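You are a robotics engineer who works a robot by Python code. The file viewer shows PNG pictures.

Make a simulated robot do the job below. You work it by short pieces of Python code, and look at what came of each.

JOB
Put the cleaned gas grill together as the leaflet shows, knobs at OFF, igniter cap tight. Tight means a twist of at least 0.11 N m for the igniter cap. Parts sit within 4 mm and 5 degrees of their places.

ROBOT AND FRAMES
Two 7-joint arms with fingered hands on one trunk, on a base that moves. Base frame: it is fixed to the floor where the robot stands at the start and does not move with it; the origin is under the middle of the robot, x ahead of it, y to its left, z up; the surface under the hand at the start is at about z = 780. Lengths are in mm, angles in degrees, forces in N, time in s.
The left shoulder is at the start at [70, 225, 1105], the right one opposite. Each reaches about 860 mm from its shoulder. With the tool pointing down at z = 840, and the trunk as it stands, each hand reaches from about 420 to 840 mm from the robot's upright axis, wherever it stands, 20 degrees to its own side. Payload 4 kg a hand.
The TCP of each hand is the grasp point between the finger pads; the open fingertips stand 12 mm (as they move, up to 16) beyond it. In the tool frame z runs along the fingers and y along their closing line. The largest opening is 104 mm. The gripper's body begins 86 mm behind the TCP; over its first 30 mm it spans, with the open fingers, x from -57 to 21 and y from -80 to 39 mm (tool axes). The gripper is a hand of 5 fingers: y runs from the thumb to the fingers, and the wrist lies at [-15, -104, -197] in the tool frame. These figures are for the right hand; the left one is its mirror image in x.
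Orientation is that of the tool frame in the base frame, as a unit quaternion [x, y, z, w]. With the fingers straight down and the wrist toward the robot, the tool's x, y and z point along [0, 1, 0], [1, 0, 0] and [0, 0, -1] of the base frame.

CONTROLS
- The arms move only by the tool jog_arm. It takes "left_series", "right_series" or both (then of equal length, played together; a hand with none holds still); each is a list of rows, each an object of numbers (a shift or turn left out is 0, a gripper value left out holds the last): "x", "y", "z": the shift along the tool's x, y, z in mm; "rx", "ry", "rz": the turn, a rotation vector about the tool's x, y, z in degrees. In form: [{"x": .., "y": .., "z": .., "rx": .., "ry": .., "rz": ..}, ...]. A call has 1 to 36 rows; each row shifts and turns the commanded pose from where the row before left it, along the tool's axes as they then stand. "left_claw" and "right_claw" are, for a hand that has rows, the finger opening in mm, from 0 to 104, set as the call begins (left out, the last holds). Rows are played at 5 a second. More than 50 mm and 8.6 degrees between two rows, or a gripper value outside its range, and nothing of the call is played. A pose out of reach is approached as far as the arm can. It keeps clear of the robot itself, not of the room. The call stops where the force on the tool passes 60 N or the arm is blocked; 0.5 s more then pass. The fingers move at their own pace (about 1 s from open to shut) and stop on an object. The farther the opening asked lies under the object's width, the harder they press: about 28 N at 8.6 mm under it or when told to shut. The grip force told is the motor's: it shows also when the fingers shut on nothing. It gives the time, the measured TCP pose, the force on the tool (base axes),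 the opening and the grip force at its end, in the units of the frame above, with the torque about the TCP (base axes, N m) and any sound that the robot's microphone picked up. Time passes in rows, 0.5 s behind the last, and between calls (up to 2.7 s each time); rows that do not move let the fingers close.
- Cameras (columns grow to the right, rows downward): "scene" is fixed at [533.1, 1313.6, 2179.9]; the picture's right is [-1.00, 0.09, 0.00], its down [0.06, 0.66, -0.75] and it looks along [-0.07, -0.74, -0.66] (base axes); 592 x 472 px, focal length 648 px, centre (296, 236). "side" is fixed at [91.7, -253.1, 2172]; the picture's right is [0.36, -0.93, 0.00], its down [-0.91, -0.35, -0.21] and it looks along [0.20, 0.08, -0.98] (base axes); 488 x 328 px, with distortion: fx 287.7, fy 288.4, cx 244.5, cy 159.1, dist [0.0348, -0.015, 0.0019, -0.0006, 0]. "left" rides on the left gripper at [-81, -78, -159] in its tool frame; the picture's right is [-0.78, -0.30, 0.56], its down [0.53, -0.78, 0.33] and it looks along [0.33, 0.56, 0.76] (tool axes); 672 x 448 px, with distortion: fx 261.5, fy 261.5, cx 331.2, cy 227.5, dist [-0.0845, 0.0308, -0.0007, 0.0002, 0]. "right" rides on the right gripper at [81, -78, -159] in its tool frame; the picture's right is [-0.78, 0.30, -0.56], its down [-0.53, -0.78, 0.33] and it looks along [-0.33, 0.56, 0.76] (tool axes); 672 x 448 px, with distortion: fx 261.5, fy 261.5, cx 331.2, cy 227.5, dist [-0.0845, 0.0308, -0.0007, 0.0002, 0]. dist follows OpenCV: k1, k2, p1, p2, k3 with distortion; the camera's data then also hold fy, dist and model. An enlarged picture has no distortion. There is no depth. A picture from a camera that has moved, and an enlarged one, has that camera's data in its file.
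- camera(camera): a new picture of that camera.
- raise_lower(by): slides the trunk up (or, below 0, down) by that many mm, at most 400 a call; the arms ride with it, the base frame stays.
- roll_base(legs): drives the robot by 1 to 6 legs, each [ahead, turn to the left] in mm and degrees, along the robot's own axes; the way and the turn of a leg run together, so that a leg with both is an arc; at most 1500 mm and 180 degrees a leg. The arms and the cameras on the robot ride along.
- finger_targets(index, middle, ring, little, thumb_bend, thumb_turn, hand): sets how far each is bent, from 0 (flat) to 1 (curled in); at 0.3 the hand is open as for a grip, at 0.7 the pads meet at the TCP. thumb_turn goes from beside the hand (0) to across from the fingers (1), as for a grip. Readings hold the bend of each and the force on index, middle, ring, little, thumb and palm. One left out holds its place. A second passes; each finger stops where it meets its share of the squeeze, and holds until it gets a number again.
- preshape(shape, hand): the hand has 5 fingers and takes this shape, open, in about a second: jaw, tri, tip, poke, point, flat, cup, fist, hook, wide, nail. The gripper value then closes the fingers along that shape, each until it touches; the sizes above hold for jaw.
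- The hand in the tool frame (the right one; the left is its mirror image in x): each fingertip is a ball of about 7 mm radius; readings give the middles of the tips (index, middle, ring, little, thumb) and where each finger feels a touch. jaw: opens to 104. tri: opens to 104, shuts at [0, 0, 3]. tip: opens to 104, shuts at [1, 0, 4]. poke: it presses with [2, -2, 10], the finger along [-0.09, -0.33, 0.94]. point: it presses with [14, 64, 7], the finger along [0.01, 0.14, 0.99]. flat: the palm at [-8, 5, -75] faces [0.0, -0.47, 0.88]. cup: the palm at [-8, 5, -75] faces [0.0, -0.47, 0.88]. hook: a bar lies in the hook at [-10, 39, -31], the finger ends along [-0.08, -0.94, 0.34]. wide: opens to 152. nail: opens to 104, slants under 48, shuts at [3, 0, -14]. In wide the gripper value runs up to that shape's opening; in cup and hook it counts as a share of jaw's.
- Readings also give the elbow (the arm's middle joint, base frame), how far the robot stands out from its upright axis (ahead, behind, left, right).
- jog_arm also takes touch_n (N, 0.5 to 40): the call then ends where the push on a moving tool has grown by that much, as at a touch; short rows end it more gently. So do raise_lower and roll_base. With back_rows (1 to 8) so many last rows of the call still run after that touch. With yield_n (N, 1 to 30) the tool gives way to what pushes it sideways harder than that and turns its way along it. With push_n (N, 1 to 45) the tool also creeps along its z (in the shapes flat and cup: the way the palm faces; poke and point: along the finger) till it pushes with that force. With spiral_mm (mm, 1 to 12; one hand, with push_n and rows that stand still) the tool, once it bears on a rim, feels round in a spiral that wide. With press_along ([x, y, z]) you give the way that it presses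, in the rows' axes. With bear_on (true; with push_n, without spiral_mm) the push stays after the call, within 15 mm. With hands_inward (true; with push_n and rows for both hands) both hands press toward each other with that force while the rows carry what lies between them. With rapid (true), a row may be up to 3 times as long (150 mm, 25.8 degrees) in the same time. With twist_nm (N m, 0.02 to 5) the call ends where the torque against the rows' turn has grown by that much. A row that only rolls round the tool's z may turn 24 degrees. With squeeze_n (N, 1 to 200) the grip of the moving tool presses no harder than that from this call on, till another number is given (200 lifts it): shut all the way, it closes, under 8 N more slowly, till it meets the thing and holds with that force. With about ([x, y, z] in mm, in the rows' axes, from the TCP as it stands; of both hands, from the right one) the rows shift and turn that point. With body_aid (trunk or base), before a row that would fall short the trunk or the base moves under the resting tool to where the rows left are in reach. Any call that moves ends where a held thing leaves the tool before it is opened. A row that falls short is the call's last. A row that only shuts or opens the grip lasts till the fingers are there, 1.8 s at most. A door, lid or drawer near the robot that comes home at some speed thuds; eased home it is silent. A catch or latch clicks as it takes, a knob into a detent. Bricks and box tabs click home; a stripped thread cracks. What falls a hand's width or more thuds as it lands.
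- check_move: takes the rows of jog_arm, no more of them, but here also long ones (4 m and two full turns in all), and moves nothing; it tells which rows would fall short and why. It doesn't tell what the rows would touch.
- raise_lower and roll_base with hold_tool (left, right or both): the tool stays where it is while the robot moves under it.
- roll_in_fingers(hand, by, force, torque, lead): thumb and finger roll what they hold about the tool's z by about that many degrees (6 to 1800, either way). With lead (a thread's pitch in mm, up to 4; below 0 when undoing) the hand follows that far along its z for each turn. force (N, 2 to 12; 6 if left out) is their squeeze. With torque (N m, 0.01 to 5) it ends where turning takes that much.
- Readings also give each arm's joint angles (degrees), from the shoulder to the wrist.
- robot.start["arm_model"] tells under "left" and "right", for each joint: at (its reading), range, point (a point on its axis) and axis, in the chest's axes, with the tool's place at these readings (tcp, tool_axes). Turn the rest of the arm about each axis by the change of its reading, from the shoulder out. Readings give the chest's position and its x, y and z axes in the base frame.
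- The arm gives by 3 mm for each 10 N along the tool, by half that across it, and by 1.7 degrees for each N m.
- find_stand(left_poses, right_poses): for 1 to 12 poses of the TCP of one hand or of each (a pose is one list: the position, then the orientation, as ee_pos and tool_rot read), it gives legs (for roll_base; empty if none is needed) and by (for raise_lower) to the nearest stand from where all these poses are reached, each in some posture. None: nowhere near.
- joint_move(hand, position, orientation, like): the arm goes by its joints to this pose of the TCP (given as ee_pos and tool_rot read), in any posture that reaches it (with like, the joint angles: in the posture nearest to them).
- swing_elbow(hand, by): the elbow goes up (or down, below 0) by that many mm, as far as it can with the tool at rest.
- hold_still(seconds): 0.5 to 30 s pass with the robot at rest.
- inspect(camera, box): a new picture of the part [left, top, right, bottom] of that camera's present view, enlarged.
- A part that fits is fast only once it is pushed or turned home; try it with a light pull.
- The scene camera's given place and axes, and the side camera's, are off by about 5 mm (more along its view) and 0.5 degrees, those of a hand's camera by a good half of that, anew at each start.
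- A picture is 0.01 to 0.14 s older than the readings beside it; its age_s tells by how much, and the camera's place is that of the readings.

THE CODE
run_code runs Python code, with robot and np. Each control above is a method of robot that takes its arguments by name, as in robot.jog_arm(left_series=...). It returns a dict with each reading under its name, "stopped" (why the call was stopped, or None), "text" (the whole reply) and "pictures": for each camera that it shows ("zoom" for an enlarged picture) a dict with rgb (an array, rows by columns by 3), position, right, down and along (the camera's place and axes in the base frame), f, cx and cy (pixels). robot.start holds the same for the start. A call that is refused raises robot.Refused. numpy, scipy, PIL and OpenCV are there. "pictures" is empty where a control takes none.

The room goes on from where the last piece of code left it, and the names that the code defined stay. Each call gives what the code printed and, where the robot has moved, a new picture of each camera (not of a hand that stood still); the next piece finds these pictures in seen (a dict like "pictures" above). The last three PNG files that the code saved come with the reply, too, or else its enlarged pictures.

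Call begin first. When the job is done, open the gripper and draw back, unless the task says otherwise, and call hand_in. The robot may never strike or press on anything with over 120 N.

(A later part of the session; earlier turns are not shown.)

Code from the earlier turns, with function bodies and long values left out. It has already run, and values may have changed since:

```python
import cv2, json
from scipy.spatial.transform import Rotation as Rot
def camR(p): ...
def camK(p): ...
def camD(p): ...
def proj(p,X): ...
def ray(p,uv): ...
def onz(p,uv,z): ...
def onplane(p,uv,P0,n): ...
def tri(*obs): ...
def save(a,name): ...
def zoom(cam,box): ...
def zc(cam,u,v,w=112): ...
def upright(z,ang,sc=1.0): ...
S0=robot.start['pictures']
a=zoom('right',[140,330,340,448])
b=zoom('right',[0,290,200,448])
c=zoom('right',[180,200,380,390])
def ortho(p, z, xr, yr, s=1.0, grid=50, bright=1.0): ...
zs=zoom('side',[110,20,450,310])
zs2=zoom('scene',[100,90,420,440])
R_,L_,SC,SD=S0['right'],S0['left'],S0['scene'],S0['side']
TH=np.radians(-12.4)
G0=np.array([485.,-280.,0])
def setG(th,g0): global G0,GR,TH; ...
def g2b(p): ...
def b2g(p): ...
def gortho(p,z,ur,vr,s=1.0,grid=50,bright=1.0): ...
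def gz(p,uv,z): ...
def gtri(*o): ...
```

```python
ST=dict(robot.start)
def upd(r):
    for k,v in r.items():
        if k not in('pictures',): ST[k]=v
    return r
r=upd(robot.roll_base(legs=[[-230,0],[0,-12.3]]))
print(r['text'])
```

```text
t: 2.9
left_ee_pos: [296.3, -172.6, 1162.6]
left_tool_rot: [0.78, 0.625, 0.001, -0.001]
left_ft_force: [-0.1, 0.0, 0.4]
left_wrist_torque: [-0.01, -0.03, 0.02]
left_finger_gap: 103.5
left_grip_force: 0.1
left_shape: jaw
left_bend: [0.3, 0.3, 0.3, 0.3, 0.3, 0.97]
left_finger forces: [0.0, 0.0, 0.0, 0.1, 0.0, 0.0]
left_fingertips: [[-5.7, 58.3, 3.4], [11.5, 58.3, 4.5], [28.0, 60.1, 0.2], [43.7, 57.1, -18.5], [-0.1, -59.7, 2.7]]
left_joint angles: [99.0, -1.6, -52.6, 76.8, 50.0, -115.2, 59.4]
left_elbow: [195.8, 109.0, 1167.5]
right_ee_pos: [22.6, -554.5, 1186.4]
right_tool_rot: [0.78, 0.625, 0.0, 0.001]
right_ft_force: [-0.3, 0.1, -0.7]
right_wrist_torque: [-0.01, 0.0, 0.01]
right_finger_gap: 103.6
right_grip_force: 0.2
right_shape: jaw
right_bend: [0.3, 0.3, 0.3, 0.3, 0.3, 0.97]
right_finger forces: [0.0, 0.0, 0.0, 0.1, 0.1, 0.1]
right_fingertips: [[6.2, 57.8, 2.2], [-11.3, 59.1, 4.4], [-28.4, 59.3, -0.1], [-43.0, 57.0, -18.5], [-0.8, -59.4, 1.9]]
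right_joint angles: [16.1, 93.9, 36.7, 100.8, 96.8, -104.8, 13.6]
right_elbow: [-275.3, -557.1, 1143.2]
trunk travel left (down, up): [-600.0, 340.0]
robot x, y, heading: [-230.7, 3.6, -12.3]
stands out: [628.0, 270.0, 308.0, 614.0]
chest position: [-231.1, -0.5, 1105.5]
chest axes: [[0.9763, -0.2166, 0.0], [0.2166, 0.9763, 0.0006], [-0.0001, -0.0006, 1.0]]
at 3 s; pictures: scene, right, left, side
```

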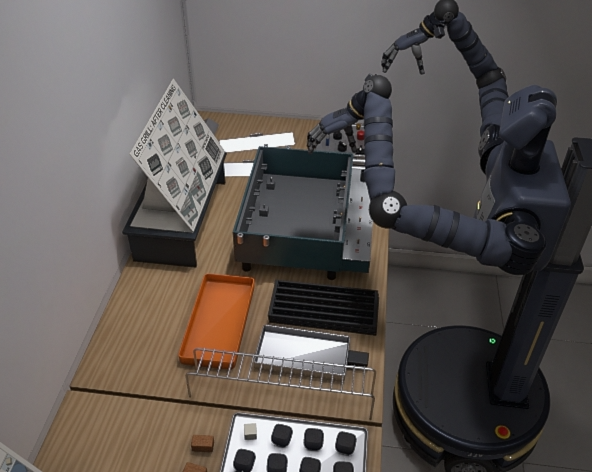

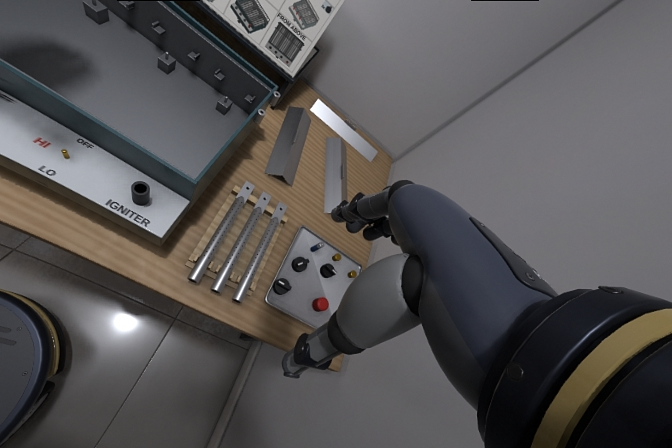

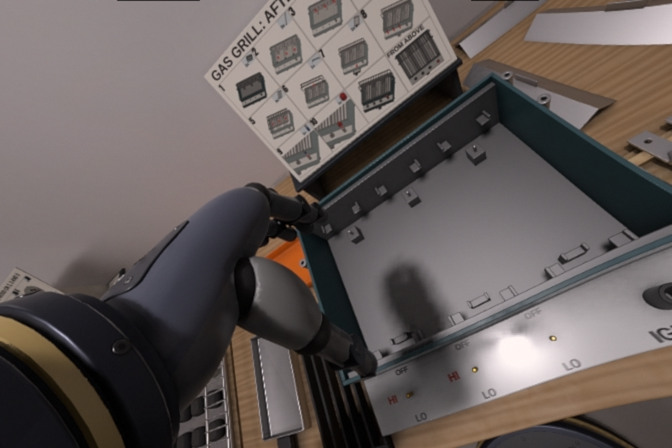

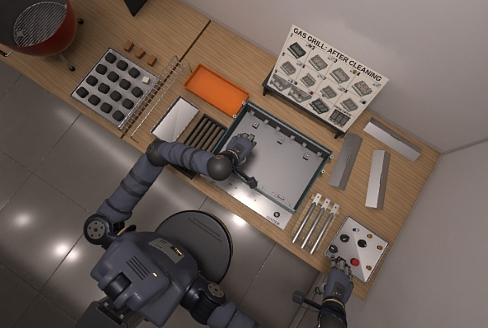

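```python
def Rz(a): return Rot.from_euler('z',a,degrees=True).as_matrix()
def Rx(a): return Rot.from_euler('x',a,degrees=True).as_matrix()
def Ry(a): return Rot.from_euler('y',a,degrees=True).as_matrix()
D0=np.array([[0,1,0],[1,0,0],[0,0,-1.]]).T
def down(yaw=0): return Rz(yaw)@D0
def pose(h,r=None):
    r=r or ST
    return b2g(r[h+'_ee_pos']), GR.T@Rot.from_quat(r[h+'_tool_rot']).as_matrix()
def yawof(R): return np.degrees(np.arctan2(R[1,1],R[0,1]))
def mkrows(p0,R0,wps,step=40,astep=8,minrows=1):
    rows=[];p=np.array(p0,float);R=R0
    for p1,R1 in wps:
        p1=np.array(p1,float);R1=R if R1 is None else R1
        rv=Rot.from_matrix(R.T@R1).as_rotvec()
        n=int(max(np.ceil(np.linalg.norm(p1-p)/step-1e-9),np.ceil(np.degrees(np.linalg.norm(rv))/astep-1e-9),minrows))
        dR=Rot.from_rotvec(rv/n).as_matrix();dp=(p1-p)/n
        for i in range(n):
            s=R.T@dp;t=np.degrees(rv/n)
            rows.append(dict(x=float(s[0]),y=float(s[1]),z=float(s[2]),rx=float(t[0]),ry=float(t[1]),rz=float(t[2])))
            R=R@dR
        p=p1
    return rows
LOG=[]
def rep(h,r=None):
    r=r or ST;p,R=pose(h,r)
    tilt=R[:,2]
    ex=[l for l in r.get('text','').split('\n') if not l.startswith(('left_','right_','t:','trunk','robot x','stands','chest'))]
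    print(f"{h}: p{p.round(1)} yaw {yawof(R):.1f} z{tilt.round(3)} F{(np.array(r[h+'_ft_force'])@GR).round(1)} T{(np.array(r[h+'_wrist_torque'])@GR).round(2)} gap {r[h+'_finger_gap']} grip {r[h+'_grip_force']} ff{r[h+'_finger forces']} elb{b2g(r[h+'_elbow']).round(0)} j{np.round(r[h+'_joint angles']).astype(int)}", '| STOP:' if r.get('stopped') else '', r.get('stopped') or '', '|',' ; '.join(ex))
LAST={}
def jog(h,rows,claw=None,quiet=False,**kw):
    r=None
    for i in range(0,len(rows),36):
        a={h+'_series':rows[i:i+36]}
        if claw is not None: a[h+'_claw']=claw
        r=upd(robot.jog_arm(**a,**kw));LAST.update(r['pictures'])
        if r['stopped']: break
    if not quiet or r['stopped']: rep(h,r)
    return r
def path(h,wps,claw=None,step=40,astep=8,tail=0,quiet=False,**kw):
    p,R=pose(h);return jog(h,mkrows(p,R,wps,step,astep)+[{'x':0}]*tail,claw,quiet,**kw)
def mv(h,p1,R1=None,**kw): return path(h,[(p1,R1)],**kw)
def rel(h,d,dR=None,**kw):
    p,R=pose(h);return path(h,[(p+np.array(d,float),None if dR is None else dR@R)],**kw)
def chk(h,wps):
    p,R=pose(h);rows=mkrows(p,R,wps,1000,170)
    r=robot.check_move(**{h+'_series':rows});print(r['text']);return r
def grip(h,g,n=1,**kw): return jog(h,[{'x':0}]*n,claw=g,**kw)
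rep('left');rep('right')
r=chk('left',[((-250,400,1200),down(0))])
r=chk('right',[((-200,-250,1180),down(45)),((-150,-150,1150),down(90))])
```

```text
left: p[-207.4   64.4 1162.6] yaw -0.2 z[-0.  0. -1.] F[-0.1 -0.   0.4] T[-0.   -0.03  0.02] gap 103.5 grip 0.1 ff[0.0, 0.0, 0.0, 0.1, 0.0, 0.0] elb[-366.  318. 1168.] j[  99   -2  -53   77   50 -115   59]   | 
right: p[-392.7 -367.4 1186.4] yaw -0.2 z[ 0. -0. -1.] F[-0.3  0.  -0.7] T[-0.01 -0.    0.01] gap 103.6 grip 0.2 ff[0.0, 0.0, 0.0, 0.1, 0.1, 0.1] elb[-683. -434. 1143.] j[  16   94   37  101   97 -105   14]   | 
every row is in reach
left fingertips at the last pose, as now bent (base frame): [[381.0, 147.0, 1196.0], [386.0, 163.0, 1195.0], [391.0, 180.0, 1199.0], [391.0, 195.0, 1218.0], [268.0, 178.0, 1197.0]]
right hand would fall short: row 2 (row 2: joint 1, 2 at its end (1 is at the shoulder); short by 9.0 mm and 3.0 degrees; another posture of the arm reaches the last pose; with body_aid the robot looks for a place from which the rows are in reach)
right fingertips at the last pose, as now bent (base frame): [[312.0, -337.0, 1148.0], [328.0, -339.0, 1147.0], [345.0, -343.0, 1151.0], [359.0, -348.0, 1170.0], [293.0, -452.0, 1149.0]]
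at 3 s; pictures: scene, side
```

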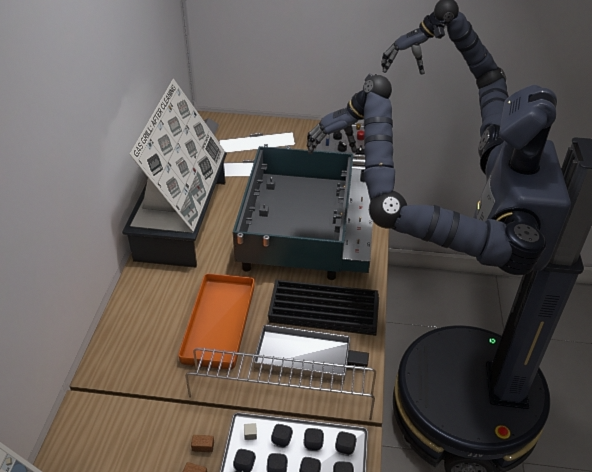

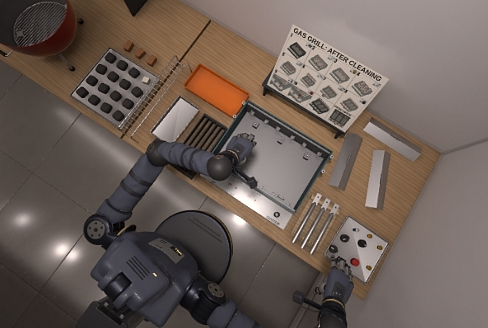

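```python
r=upd(robot.raise_lower(by=200));rep('left');rep('right')
r=chk('left',[((-250,400,1250),down(0))])
r=chk('right',[((-200,-250,1200),down(45)),((-150,-150,1150),down(90))])
```

```text
left: p[-205.9   65.2 1360.5] yaw -0.2 z[-0.  0. -1.] F[-0.5  0.2  0.5] T[-0.    0.02  0.01] gap 103.5 grip 0.1 ff[0.1, 0.1, 0.0, 0.0, 0.1, 0.0] elb[-365.  319. 1369.] j[  99   -2  -53   77   50 -115   60]   | 
right: p[-392.6 -368.5 1387.5] yaw -0.2 z[ 0. -0. -1.] F[ 1.  -0.5  0.3] T[-0.02 -0.02 -0.02] gap 103.6 grip 0.0 ff[0.1, 0.0, 0.0, 0.0, 0.0, 0.0] elb[-684. -433. 1343.] j[  18   94   35  101   97 -105   14]   | 
every row is in reach
left fingertips at the last pose, as now bent (base frame): [[380.0, 146.0, 1248.0], [384.0, 162.0, 1247.0], [389.0, 179.0, 1251.0], [389.0, 194.0, 1270.0], [267.0, 177.0, 1249.0]]
every row is in reach
right fingertips at the last pose, as now bent (base frame): [[311.0, -335.0, 1147.0], [328.0, -338.0, 1146.0], [345.0, -341.0, 1150.0], [359.0, -346.0, 1169.0], [292.0, -451.0, 1148.0]]
at 6 s; pictures: scene, right, left, side
```

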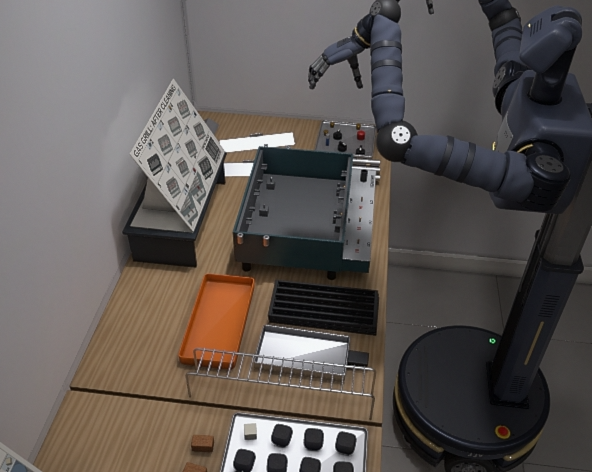

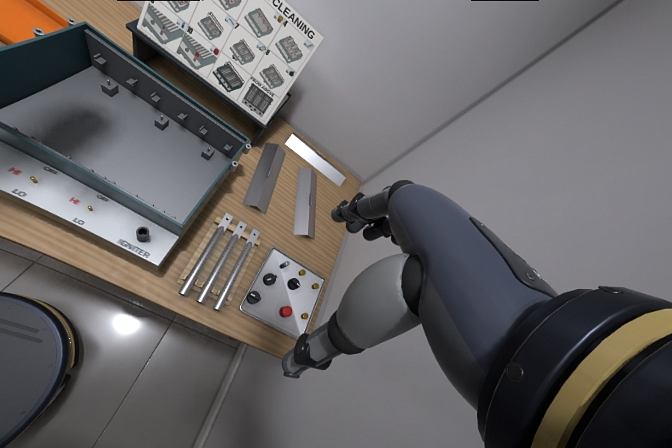

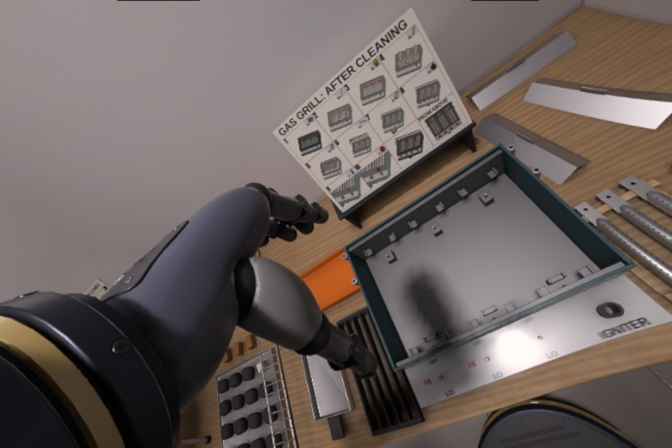

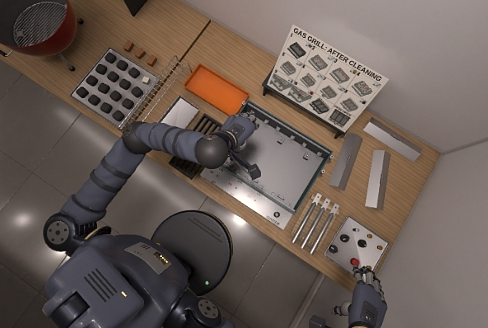

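```python
VIEWS={'left':[],'right':[]}
def snap(h,keep=True):
    r=robot.camera(camera=h);upd(r);p=dict(r['pictures'][h]);p['hand']=h
    rr=r if h+'_ee_pos' in r else ST
    p['tp']=np.array(rr[h+'_ee_pos']);p['tR']=Rot.from_quat(rr[h+'_tool_rot']).as_matrix()
    if keep: VIEWS[h].append(p)
    return p
r=robot.camera(camera='left');print(r.keys())
for P,yw in [((-200,150,1150),0),((-150,100,1120),-35),((-100,60,1120),-70),((-150,200,1120),-90),((-220,300,1120),-45),((-200,400,1100),0),((-100,330,1100),-20)]:
    r=mv('left',P,down(yw),tail=2)
    if r['stopped']: break
    snap('left')
def sheet(ps,n=2,sc=1.0):
    ims=[cv2.resize(p['rgb'] if isinstance(p,dict) else p,None,fx=sc,fy=sc,interpolation=cv2.INTER_AREA) for p in ps]
    H=max(i.shape[0] for i in ims);W=max(i.shape[1] for i in ims)
    ims=[np.pad(i,((0,H-i.shape[0]),(0,W-i.shape[1]),(0,0))) for i in ims]
    while len(ims)%n: ims.append(np.zeros_like(ims[0]))
    return np.vstack([np.hstack(ims[i:i+n]) for i in range(0,len(ims),n)])
save(sheet(VIEWS['left'][:6],2),'a.png')
```

```text
dict_keys(['stopped', 'text', 'taken', 'pictures'])
left: p[-202.6  150.9 1150.2] yaw -0.2 z[-0.  0. -1.] F[-0.6  0.7  0.6] T[-0.01 -0.    0.  ] gap 103.5 grip 0.1 ff[0.1, 0.0, 0.0, 0.0, 0.0, 0.1] elb[-380.  465. 1289.] j[ 86  24 -78 104  53 -93  75]   | left joints allow a turn about the tool's z of: [170.0, -130.0]
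left: p[-149.3   99.4 1122.2] yaw -34.5 z[-0.   -0.01 -1.  ] F[ 0.5 -0.2  0.6] T[ 0.02  0.   -0.02] gap 103.9 grip 0.0 ff[0.0, 0.1, 0.0, 0.0, 0.1, 0.0] elb[-374.  440. 1267.] j[ 82  20 -77  86  63 -68  32]   | left joints allow a turn about the tool's z of: [90.0, -120.0]
left: p[ -99.5   59.6 1120.6] yaw -69.8 z[-0.  0. -1.] F[0.1 0.  0.9] T[-0.01 -0.    0.  ] gap 103.9 grip 0.0 ff[0.1, 0.1, 0.0, 0.1, 0.0, 0.0] elb[-359.  354. 1270.] j[ 83   5 -70  50  89 -68 -30]   | left joints allow a turn about the tool's z of: [20.0, -120.0]
left: p[-149.6  198.  1116.2] yaw -90.3 z[ 0.01 -0.   -1.  ] F[0.3 0.1 0.7] T[-0.    0.01  0.  ] gap 103.9 grip 0.1 ff[0.0, 0.0, 0.0, 0.0, 0.0, 0.1] elb[-389.  471. 1249.] j[ 78  25 -64  67 101 -81 -53]   | left joints allow a turn about the tool's z of: [50.0, -210.0]
left: p[-220.2  301.2 1122.1] yaw -45.2 z[-0. -0. -1.] F[-0.9 -0.4 -0.6] T[-0.04  0.01  0.01] gap 103.9 grip 0.1 ff[0.0, 0.1, 0.1, 0.1, 0.1, 0.0] elb[-495.  604. 1251.] j[ 72  55 -64 108  80 -66   5]   | left joints allow a turn about the tool's z of: [170.0, -180.0]
left: p[-199.4  400.6 1099.6] yaw 0.3 z[-0.  0. -1.] F[ 0.4  0.8 -0.4] T[ 0.01  0.02 -0.01] gap 103.9 grip 0.1 ff[0.1, 0.1, 0.0, 0.1, 0.0, 0.0] elb[-527.  627. 1254.] j[ 70  62 -67 112  56 -74  50]   | left joints allow a turn about the tool's z of: [200.0, -150.0]
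left: p[-100.8  330.5 1099.9] yaw -20.2 z[-0.  0. -1.] F[0.1 0.1 0.6] T[ 0.03 -0.03  0.02] gap 103.9 grip 0.0 ff[0.2, 0.1, 0.0, 0.0, 0.0, 0.1] elb[-443.  556. 1247.] j[ 76  44 -69  85  66 -65  20]   | left joints allow a turn about the tool's z of: [80.0, -140.0]
at 18 s; pictures: scene, left, side, a.png
```

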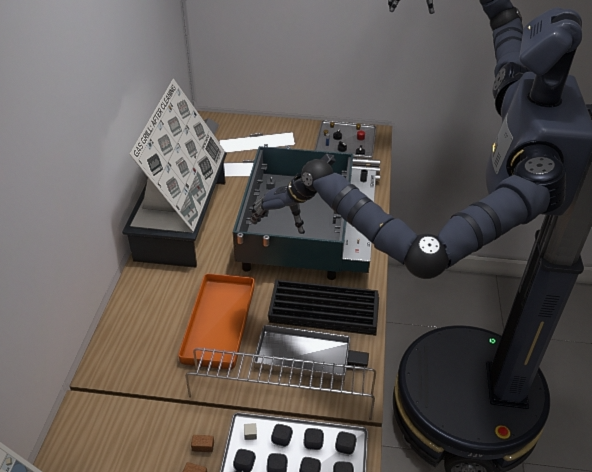

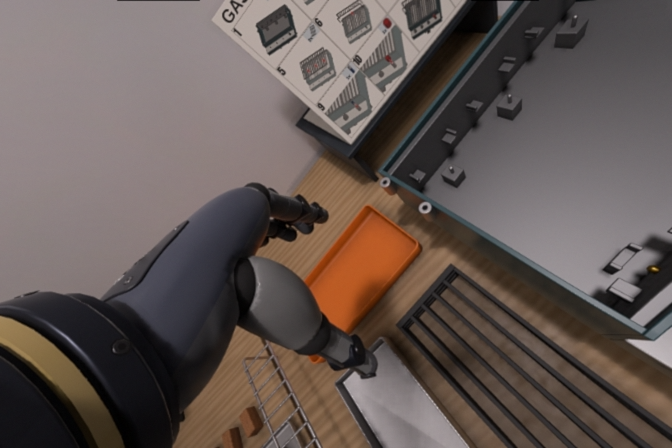

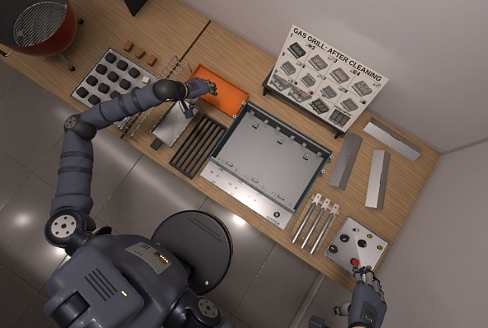

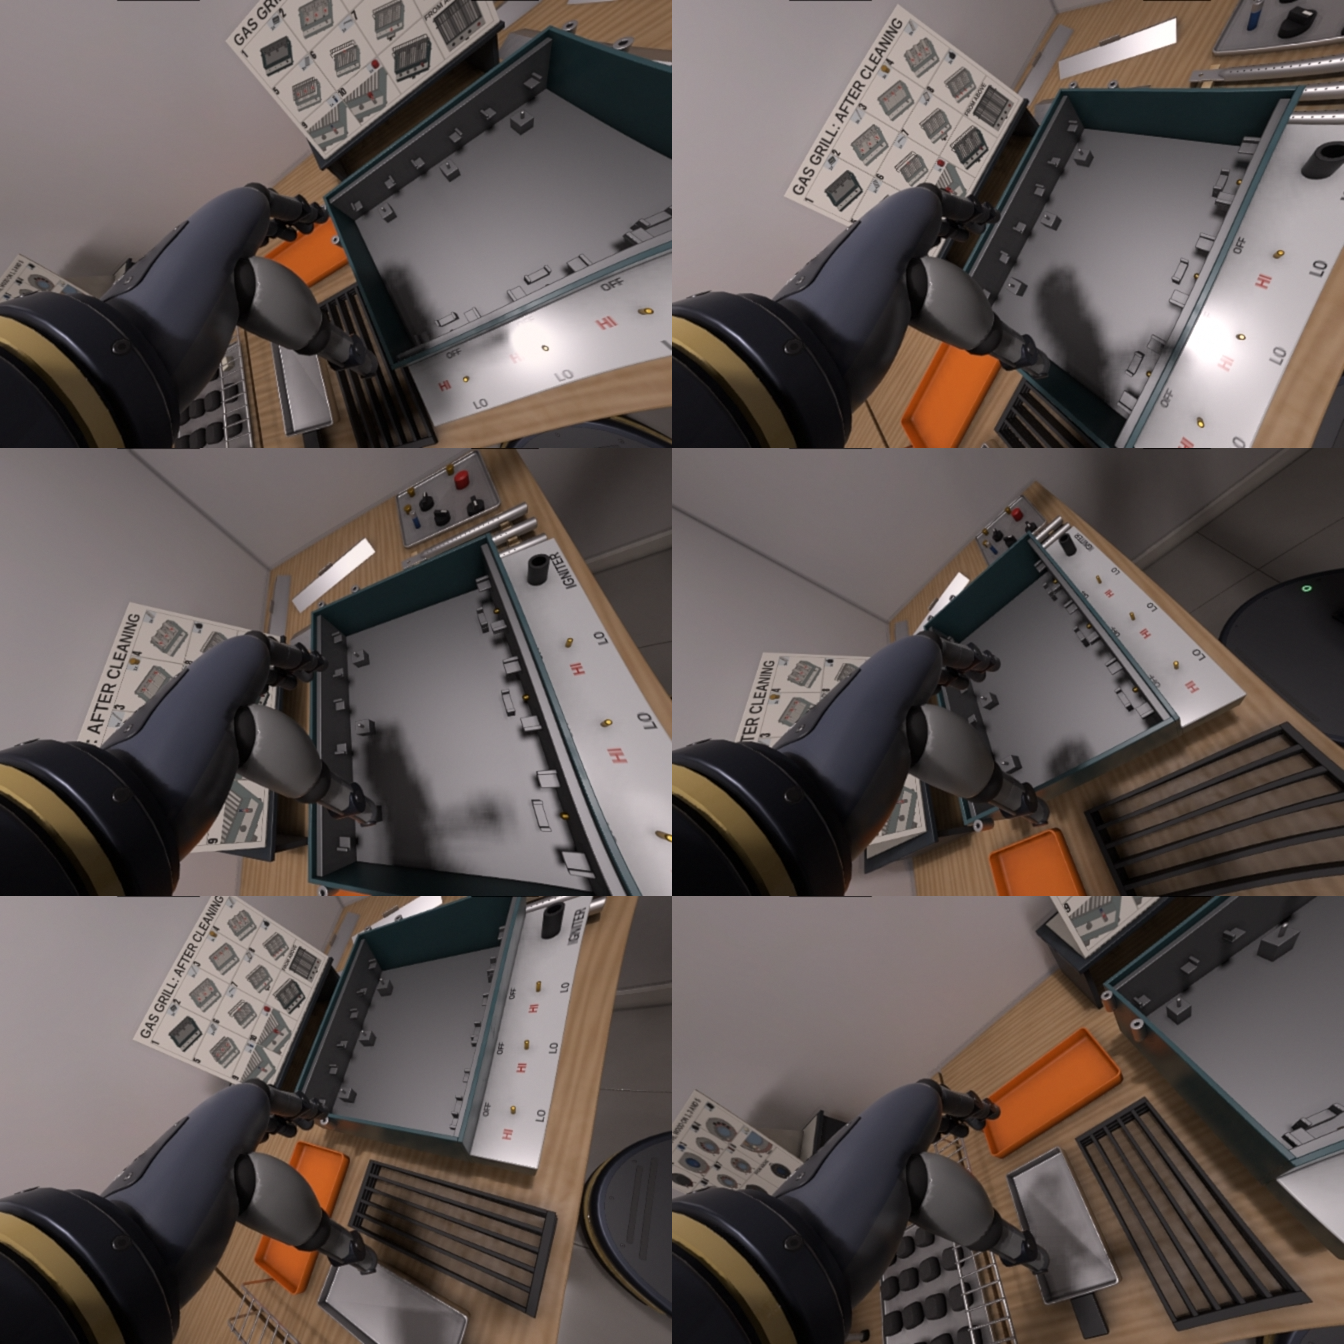

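```python
r=mv('left',(-230,480,1150),down(0))
for P,yw in [((-250,-330,1150),0),((-200,-200,1120),10),((-150,-100,1120),35),((-100,-60,1120),70),((-150,-150,1120),90),((-220,-280,1100),60),((-200,-400,1080),20),((-100,-330,1100),20)]:
    r=mv('right',P,down(yw),tail=2)
    if r['stopped']: break
    snap('right')
save(sheet(VIEWS['right'][:4],2),'a.png');save(sheet(VIEWS['right'][4:8],2),'b.png')
```

```text
left: p[-228.7  480.3 1151.1] yaw -0.3 z[ 0.  0. -1.] F[ 0.5 -0.8 -0.4] T[-0.01  0.04  0.02] gap 103.9 grip 0.0 ff[0.0, 0.0, 0.1, 0.0, 0.1, 0.0] elb[-590.  662. 1286.] j[ 73  76 -62 113  68 -72  38]   | left joints allow a turn about the tool's z of: [190.0, -150.0]
right: p[-251.6 -330.2 1150.6] yaw -0.2 z[ 0. -0. -1.] F[-0.  -0.7  0.1] T[-0.    0.02 -0.01] gap 103.6 grip 0.0 ff[0.0, 0.0, 0.1, 0.1, 0.0, 0.0] elb[-657. -430. 1369.] j[-14 101  14 107  86 -52  25]   | right joints allow a turn about the tool's z of: [170.0, -170.0]
right: p[-198.4 -198.9 1120. ] yaw 10.3 z[-0.01 -0.   -1.  ] F[ 0.5 -0.6 -0.6] T[-0.    0.01  0.02] gap 103.6 grip 0.0 ff[0.0, 0.0, 0.0, 0.0, 0.0, 0.0] elb[-547. -368. 1446.] j[-40 126  26 107  87 -32  39]   | right joints allow a turn about the tool's z of: [110.0, -110.0]
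right: p[-150.2 -104.  1120.3] yaw 34.8 z[ 0.01  0.01 -1.  ] F[ 0.1 -1.1  0.7] T[-0.01  0.01 -0.01] gap 103.6 grip 0.1 ff[0.0, 0.0, 0.0, 0.0, 0.1, 0.1] elb[-479. -330. 1418.] j[-58 135  45  94 111 -32   1]   | right joints allow a turn about the tool's z of: [10.0, -50.0]
right: p[-114.2  -67.  1119.2] yaw 63.0 z[ 0.  0. -1.] F[ 0.2 -0.1 -0.6] T[ 0.   -0.01  0.01] gap 103.6 grip 0.0 ff[0.1, 0.0, 0.1, 0.0, 0.0, 0.0] elb[-424. -275. 1406.] j[-67 146  48  70 151 -46 -56]   | right hand out of reach, approached as far as the arm can: row 5 (row 5: joint 1, 2 at its end (1 is at the shoulder); short by 15.0 mm and 7.0 degrees) ; right joints allow a turn about the tool's z of: [20.0, 0.0]
right: p[-149.6 -149.2 1123.2] yaw 90.1 z[ 0. -0. -1.] F[ 0.2  0.9 -1. ] T[-0.02  0.01 -0.01] gap 103.6 grip 0.0 ff[0.0, 0.1, 0.0, 0.0, 0.1, 0.0] elb[-431. -290. 1398.] j[-67 144  42  60 163 -71 -93]   | right joints allow a turn about the tool's z of: [50.0, 0.0]
right: p[-219.5 -280.4 1099.6] yaw 59.7 z[-0. -0. -1.] F[0.4 0.4 0.1] T[ 0.01 -0.01 -0.01] gap 103.7 grip 0.0 ff[0.0, 0.0, 0.1, 0.0, 0.0, 0.0] elb[-554. -395. 1391.] j[-52 117  34  82 146 -54 -70]   | right joints allow a turn about the tool's z of: [50.0, -60.0]
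right: p[-197.7 -399.9 1079.7] yaw 20.1 z[ 0.  0. -1.] F[-1.1  0.9  0.4] T[-0.    0.01 -0.02] gap 103.7 grip 0.1 ff[0.0, 0.0, 0.0, 0.0, 0.1, 0.0] elb[-581. -407. 1384.] j[-46 113  21  76 138 -37 -41]   | right joints allow a turn about the tool's z of: [40.0, -40.0]
right: p[-101.2 -330.1 1098.4] yaw 20.4 z[ 0.  0. -1.] F[ 0.2 -0.1  0.6] T[ 0.02 -0.03  0.  ] gap 103.7 grip 0.1 ff[0.0, 0.1, 0.0, 0.0, 0.0, 0.0] elb[-488. -350. 1399.] j[-62 131  32  63 148 -37 -38]   | right joints allow a turn about the tool's z of: [30.0, -10.0]
at 35 s; pictures: scene, right, left, side, a.png, b.png
```

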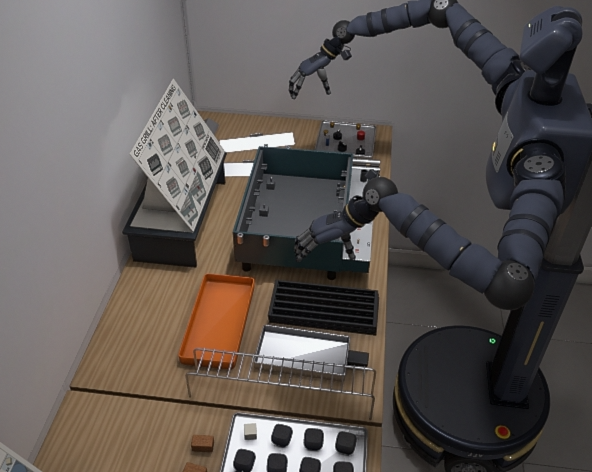

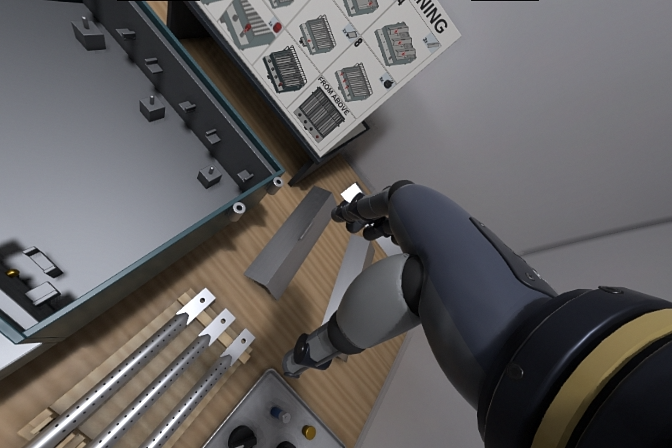

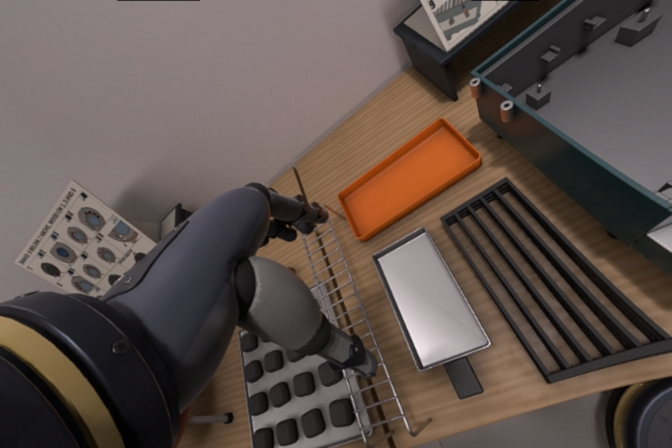

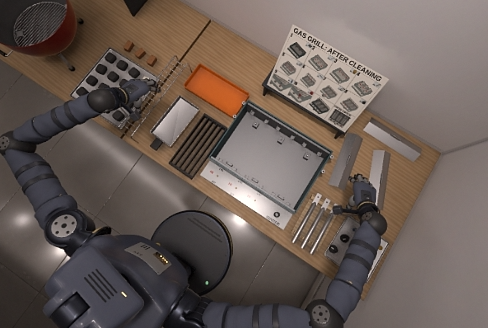

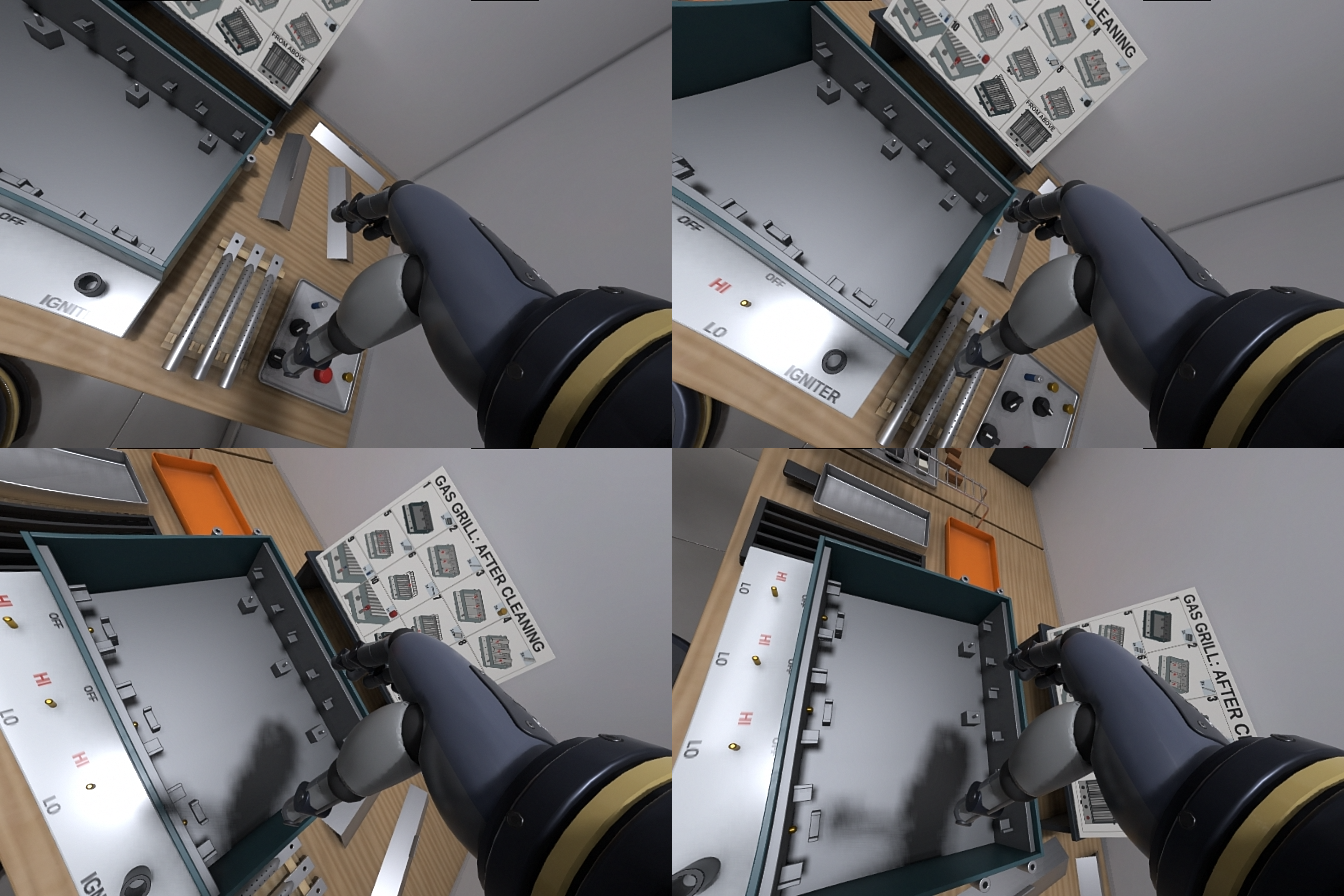

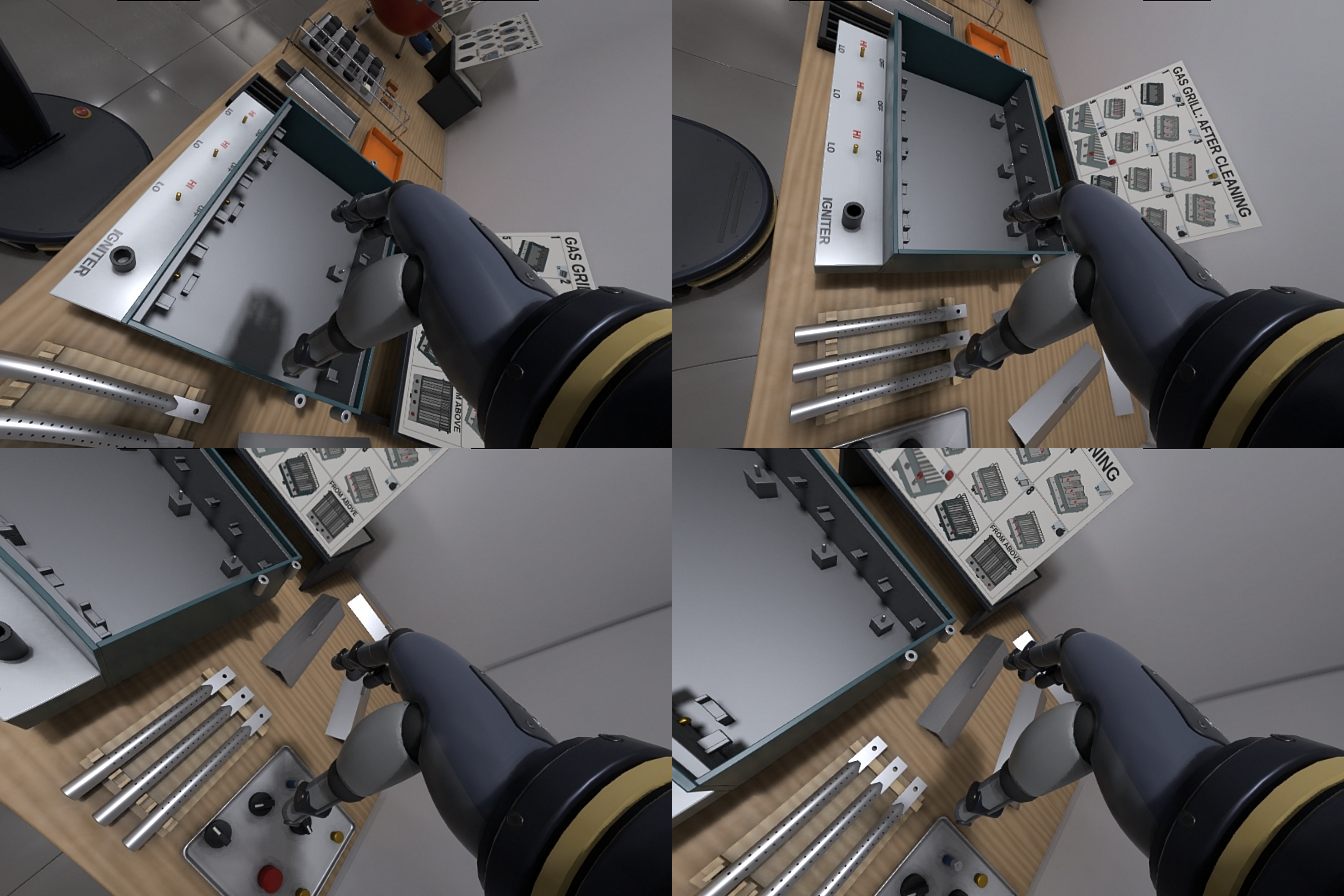

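```python
from scipy.optimize import least_squares
AM=robot.start['arm_model']
def fk(h,q,full=False):
    m=AM[h];R=np.eye(3);t=np.zeros(3);pts=[]
    for i in range(7):
        a=np.array(m['axis'][i]);a=a/np.linalg.norm(a);c=np.array(m['point'][i])
        pts.append(R@c+t)
        Ri=Rot.from_rotvec(a*np.radians(q[i]-m['at'][i])).as_matrix()
        t=R@(c-Ri@c)+t;R=R@Ri
    p=R@np.array(m['tcp'])+t;T=R@np.array(m['tool_axes']).T
    return (p,T,pts) if full else (p,T)
def chest(): return b2g(ST['chest position']),GR.T@np.array(ST['chest axes']).T
def fkg(h,q,ch=None):
    c,C=ch or chest();p,T,pts=fk(h,q,True);return c+C@p,C@T,[c+C@x for x in pts]
def ik(h,P,R,q0,ch=None,w=0.02):
    rg=np.array(AM[h]['range']);q0=np.clip(np.array(q0,float),rg[:,0]+1,rg[:,1]-1)
    def f(q):
        p,T,_=fkg(h,q,ch);return np.r_[p-P,np.degrees(Rot.from_matrix(T@R.T).as_rotvec())*3,w*(q-q0)]
    s=least_squares(f,q0,bounds=(rg[:,0],rg[:,1]));e=f(s.x)
    return s.x,np.linalg.norm(e[:6]),fkg(h,s.x,ch)[2][3]
for h in('left','right'):
    p,T,pts=fkg(h,ST[h+'_joint angles']);print(p,pose(h)[0],pts[3],b2g(ST[h+'_elbow']))
for P,yw in [((-200,-300,1100),20),((-200,-300,830),90),((-100,140,900),90),((-100,-140,900),90),((-200,-550,810),0)]:
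    print(P,yw,ik('right',np.array(P),down(yw),[76,44,69,85,66,-65,20]))
    print(P,yw,ik('right',np.array(P),down(yw),[76,44,-69,85,66,-65,20]))
```

```text
[-229.82  481.31 1151.91] [-229.38  479.33 1151.8 ] [-590.93  660.7  1286.23] [-591.77  660.64 1286.5 ]
[-100.57 -329.3  1099.53] [-101.17 -330.13 1098.4 ] [-486.19 -348.44 1396.37] [-487.56 -350.27 1398.9 ]
(-200, -300, 1100) 20 (array([ 32.92,  41.7 ,   5.93,  93.76,  53.84, -94.68, -17.25]), np.float64(0.0067875762961469525), array([-540.61, -325.67, 1111.19]))
(-200, -300, 1100) 20 (array([ 68.99,  75.7 , -66.04,  93.76,  87.51, -56.93,  -3.89]), np.float64(0.011217577593683583), array([-595.12, -419.79, 1278.09]))
(-200, -300, 830) 90 (array([  57.27,   26.21,   19.46,    7.4 ,   27.67,  -88.16, -127.36]), np.float64(5.592497890203505), array([-433.52, -256.49, 1163.44]))
(-200, -300, 830) 90 (array([  58.22,   30.  ,  -45.9 ,    7.52,   92.42,  -84.61, -125.24]), np.float64(5.592124900470246), array([-433.96, -257.35, 1163.58]))
(-100, 140, 900) 90 (array([ 67.21, -13.36,  13.14,   7.27,  20.8 , -68.49, -90.31]), np.float64(8.824579537815056), array([-385.42,  -32.98, 1199.21]))
(-100, 140, 900) 90 (array([ 68.5 ,  -9.69, -52.71,   7.4 ,  85.81, -65.21, -87.58]), np.float64(8.823655769056355), array([-385.35,  -33.61, 1199.01]))
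(-100, -140, 900) 90 (array([  67.4 ,   11.22,   16.29,    7.3 ,   24.7 ,  -83.85, -110.24]), np.float64(8.613071822887115), array([-384.95, -174.56, 1199.85]))
(-100, -140, 900) 90 (array([  68.47,   14.91,  -48.97,    7.4 ,   89.4 ,  -80.46, -107.97]), np.float64(8.612149857985186), array([-385.12, -175.2 , 1199.79]))
(-200, -550, 810) 0 (array([ 47.61,  40.47,  34.13,   7.22,  35.85, -42.63, -72.59]), np.float64(21.176309336648124), array([-499.21, -327.39, 1153.99]))
(-200, -550, 810) 0 (array([ 47.57,  44.35, -33.15,   7.24, 101.37, -38.78, -70.25]), np.float64(21.17487380957932), array([-499.39, -327.57, 1154.03]))
at 35 s; pictures: none, as the robot has not moved
```

```python
sift=cv2.SIFT_create(contrastThreshold=0.02)
def handmask(h):
    m=np.full((448,672),255,np.uint8)
    pl=np.array([(672,295),(600,280),(555,285),(480,205),(400,170),(325,195),(325,230),(360,248),(320,310),(275,350),(280,385),(340,372),(420,335),(470,410),(470,448),(672,448)])
    if h=='left': pl[:,0]=662-pl[:,0];pl[pl[:,0]<0,0]=0
    cv2.fillPoly(m,[pl],0);m[:5]=0;return m
def feats(p):
    g=cv2.cvtColor(p['rgb'],cv2.COLOR_RGB2GRAY);g=cv2.resize(g,None,fx=2,fy=2,interpolation=cv2.INTER_CUBIC)
    k,d=sift.detectAndCompute(g,cv2.resize(handmask(p['hand']),None,fx=2,fy=2,interpolation=cv2.INTER_NEAREST))
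    uv=(np.array([x.pt for x in k])-0.25+0.5)/2   # continuous coords, pixel centre = +0.5
    d=np.sqrt(d/d.sum(1,keepdims=True));return uv,d.astype(np.float32)
def norm(p,uv): 
    n=cv2.undistortPointsIter(np.array(uv,float).reshape(-1,1,2),camK(p),camD(p),None,None,(3,50,1e-9))[:,0]
    n=np.c_[n,np.ones(len(n))];return n/np.linalg.norm(n,axis=1,keepdims=True)
ALLV=VIEWS['left']+VIEWS['right']
FE=[feats(p) for p in ALLV];print([len(f[0]) for f in FE])
def pairtri(o1,d1,o2,d2):
    b=o2-o1;c=(d1*d2).sum(1);e=d1@b;f=d2@b;den=1-c*c
    s=(e-c*f)/den;t=(c*e-f)/den
    X1=o1+d1*s[:,None];X2=o2+d2*t[:,None];return (X1+X2)/2,s,t,X1-X2
bf=cv2.BFMatcher();MT=[]
for i in range(len(ALLV)):
    for j in range(i+1,len(ALLV)):
        m=[a for a,b in bf.knnMatch(FE[i][1],FE[j][1],k=2) if a.distance<0.75*b.distance]
        if len(m)<5: continue
        u1=FE[i][0][[a.queryIdx for a in m]];u2=FE[j][0][[a.trainIdx for a in m]]
        d1=norm(ALLV[i],u1)@camR(ALLV[i]);d2=norm(ALLV[j],u2)@camR(ALLV[j])
        X,s,t,e=pairtri(ALLV[i]['position'],d1,ALLV[j]['position'],d2)
        ok=(s>150)&(t>150)&(s<1200)&(np.linalg.norm(e,axis=1)<0.025*(s+t)/2)&(X[:,2]>750)
        if ok.sum()>4: MT.append((i,j,u1[ok],u2[ok],X[ok]))
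print(len(MT),sum(len(m[2]) for m in MT))
for p in (VIEWS['left'][0],VIEWS['left'][3],VIEWS['right'][0],VIEWS['right'][3]):
    print(p['tR'].T@(p['position']-p['tp']), (camR(p)@p['tR']).round(4).tolist())
```

```text
[1987, 2083, 1312, 1048, 2191, 1465, 1701, 3080, 4099, 3979, 2877, 3804, 3559, 2694, 3467]
101 10948
[ -81.44  -76.74 -160.41] [[-0.7763, -0.2959, 0.5566], [0.5347, -0.7767, 0.3327], [0.3339, 0.556, 0.7612]]
[ -79.67  -79.33 -161.28] [[-0.777, -0.2963, 0.5555], [0.5347, -0.7763, 0.3339], [0.3323, 0.5564, 0.7617]]
[  81.76  -78.71 -160.23] [[-0.7762, 0.2975, -0.5559], [-0.5354, -0.7766, 0.3321], [-0.3329, 0.5554, 0.7621]]
[  80.91  -77.61 -160.59] [[-0.7761, 0.2975, -0.5562], [-0.5351, -0.7774, 0.3307], [-0.334, 0.5543, 0.7624]]
at 35 s; pictures: none, as the robot has not moved
```

```python
def jm(h,P,R,like=None):
    a=dict(hand=h,position=[float(x) for x in g2b(P)],orientation=[float(x) for x in Rot.from_matrix(GR@R).as_quat()])
    if like is not None: a['like']=[float(x) for x in like]
    r=upd(robot.joint_move(**a));rep(h,r);return r
r=mv('right',(-260,-250,1180),down(20))
q,e,el=ik('right',np.array((-260,-250,1180)),down(20),[70,60,-60,100,70,-70,10]);print(q,e,el)
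r=jm('right',(-260,-250,1180),down(20),q)
```

```text
right: p[-259.9 -248.2 1182.8] yaw 19.8 z[-0. -0. -1.] F[0.4 0.4 0.6] T[ 0.01 -0.02 -0.03] gap 103.7 grip 0.0 ff[0.0, 0.0, 0.1, 0.0, 0.1, 0.0] elb[-629. -357. 1506.] j[-11 130  -3 111 128 -27  -7]   | right joints allow a turn about the tool's z of: [10.0, -170.0]
[ 70.55  81.17 -55.53 110.98  86.83 -68.72   9.52] 0.005084816400759573 [-623.68 -428.12 1294.72]
right: p[-259.7 -250.8 1180.8] yaw 20.1 z[ 0.01  0.   -1.  ] F[0.6 0.6 1.2] T[ 0.   -0.01 -0.03] gap 103.7 grip 0.1 ff[0.1, 0.1, 0.0, 0.1, 0.1, 0.1] elb[-627. -426. 1290.] j[ 59  80 -44 111  85 -69   9]   |
at 41 s; pictures: scene, right, side
```

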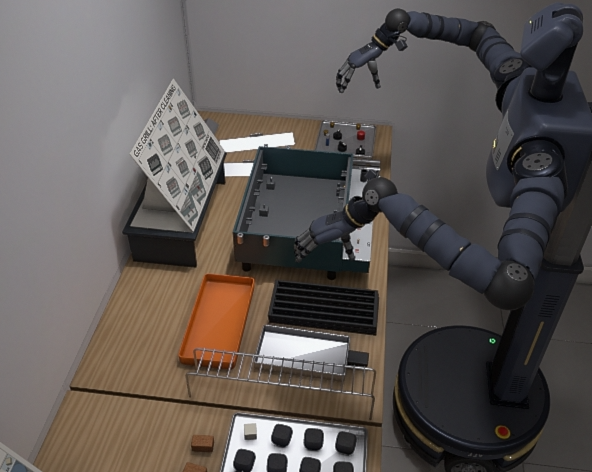

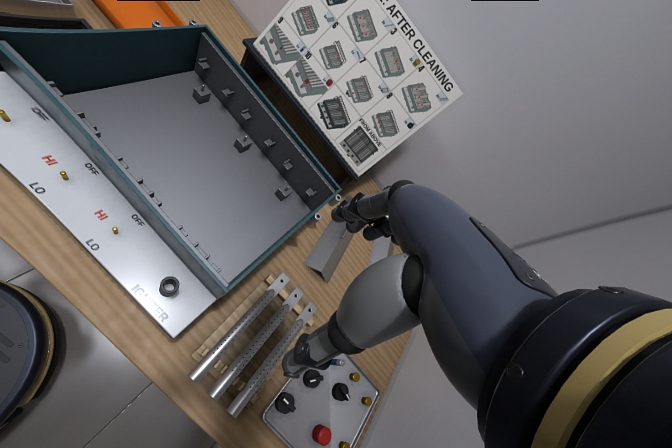

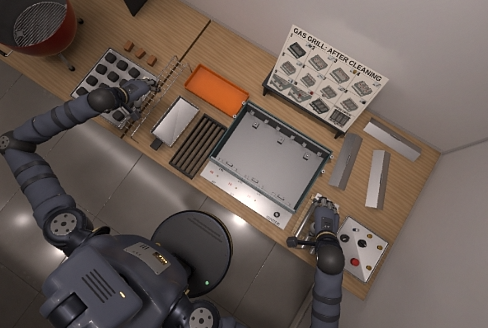

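```python
for P,R in [((-150,-100,1130),Ry(-25)@down(20)),((-150,-60,1120),Rx(25)@down(20)),((-170,-60,1120),Rx(25)@down(60)),((-200,-150,1120),Rx(-20)@down(30)),((-220,-100,1100),Ry(15)@down(20)),((-200,-330,1130),down(20))]:
    r=mv('right',P,R,tail=2,quiet=True)
    if r['stopped']: break
    snap('right')
rep('right')
for P,R in [((-200,250,1130),down(-20)),((-150,100,1130),Ry(-25)@down(-20)),((-150,100,1120),Rx(-25)@down(-20)),((-170,100,1120),Rx(-25)@down(-60)),((-200,200,1120),Rx(20)@down(-30)),((-220,200,1100),Ry(15)@down(-20)),((-230,450,1150),down(0))]:
    r=mv('left',P,R,tail=2,quiet=True)
    if r['stopped']: break
    snap('left')
rep('left')
def matchall(V):
    FE=[feats(p) for p in V];MT=[]
    for i in range(len(V)):
        for j in range(i+1,len(V)):
            m=[a for a,b in bf.knnMatch(FE[i][1],FE[j][1],k=2) if a.distance<0.75*b.distance]
            if len(m)<5: continue
            u1=FE[i][0][[a.queryIdx for a in m]];u2=FE[j][0][[a.trainIdx for a in m]]
            n1=norm(V[i],u1);n2=norm(V[j],u2)
            if np.linalg.norm(V[i]['position']-V[j]['position'])<30: continue
            X,s,t,e=pairtri(V[i]['position'],n1@camR(V[i]),V[j]['position'],n2@camR(V[j]))
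            ok=(s>150)&(t>150)&(s<1200)&(np.linalg.norm(e,axis=1)<0.025*(s+t)/2)&(X[:,2]>750)
            if ok.sum()>4: MT.append((i,j,n1[ok],n2[ok]))
    return MT
ALLV=VIEWS['left']+VIEWS['right'];MT=matchall(ALLV);print(len(MT),sum(len(m[2]) for m in MT))
```

```text
right: p[-200.1 -327.  1129.9] yaw 20.1 z[ 0.  0. -1.] F[0.  0.4 0.2] T[ 0.01  0.03 -0.01] gap 103.7 grip 0.0 ff[0.1, 0.1, 0.0, 0.0, 0.1, 0.0] elb[-596. -421. 1255.] j[ 56  73 -43  90  86 -67  -9]   | taken
left: p[-229.5  450.9 1149. ] yaw 0.2 z[-0.   -0.01 -1.  ] F[-0.1 -0.5  1.1] T[ 0.01  0.   -0.05] gap 103.9 grip 0.2 ff[0.0, 0.1, 0.0, 0.1, 0.0, 0.1] elb[-575.  653. 1281.] j[ 72  72 -62 115  65 -74  43]   | taken
365 49990
at 63 s; pictures: scene, right, left, side
```

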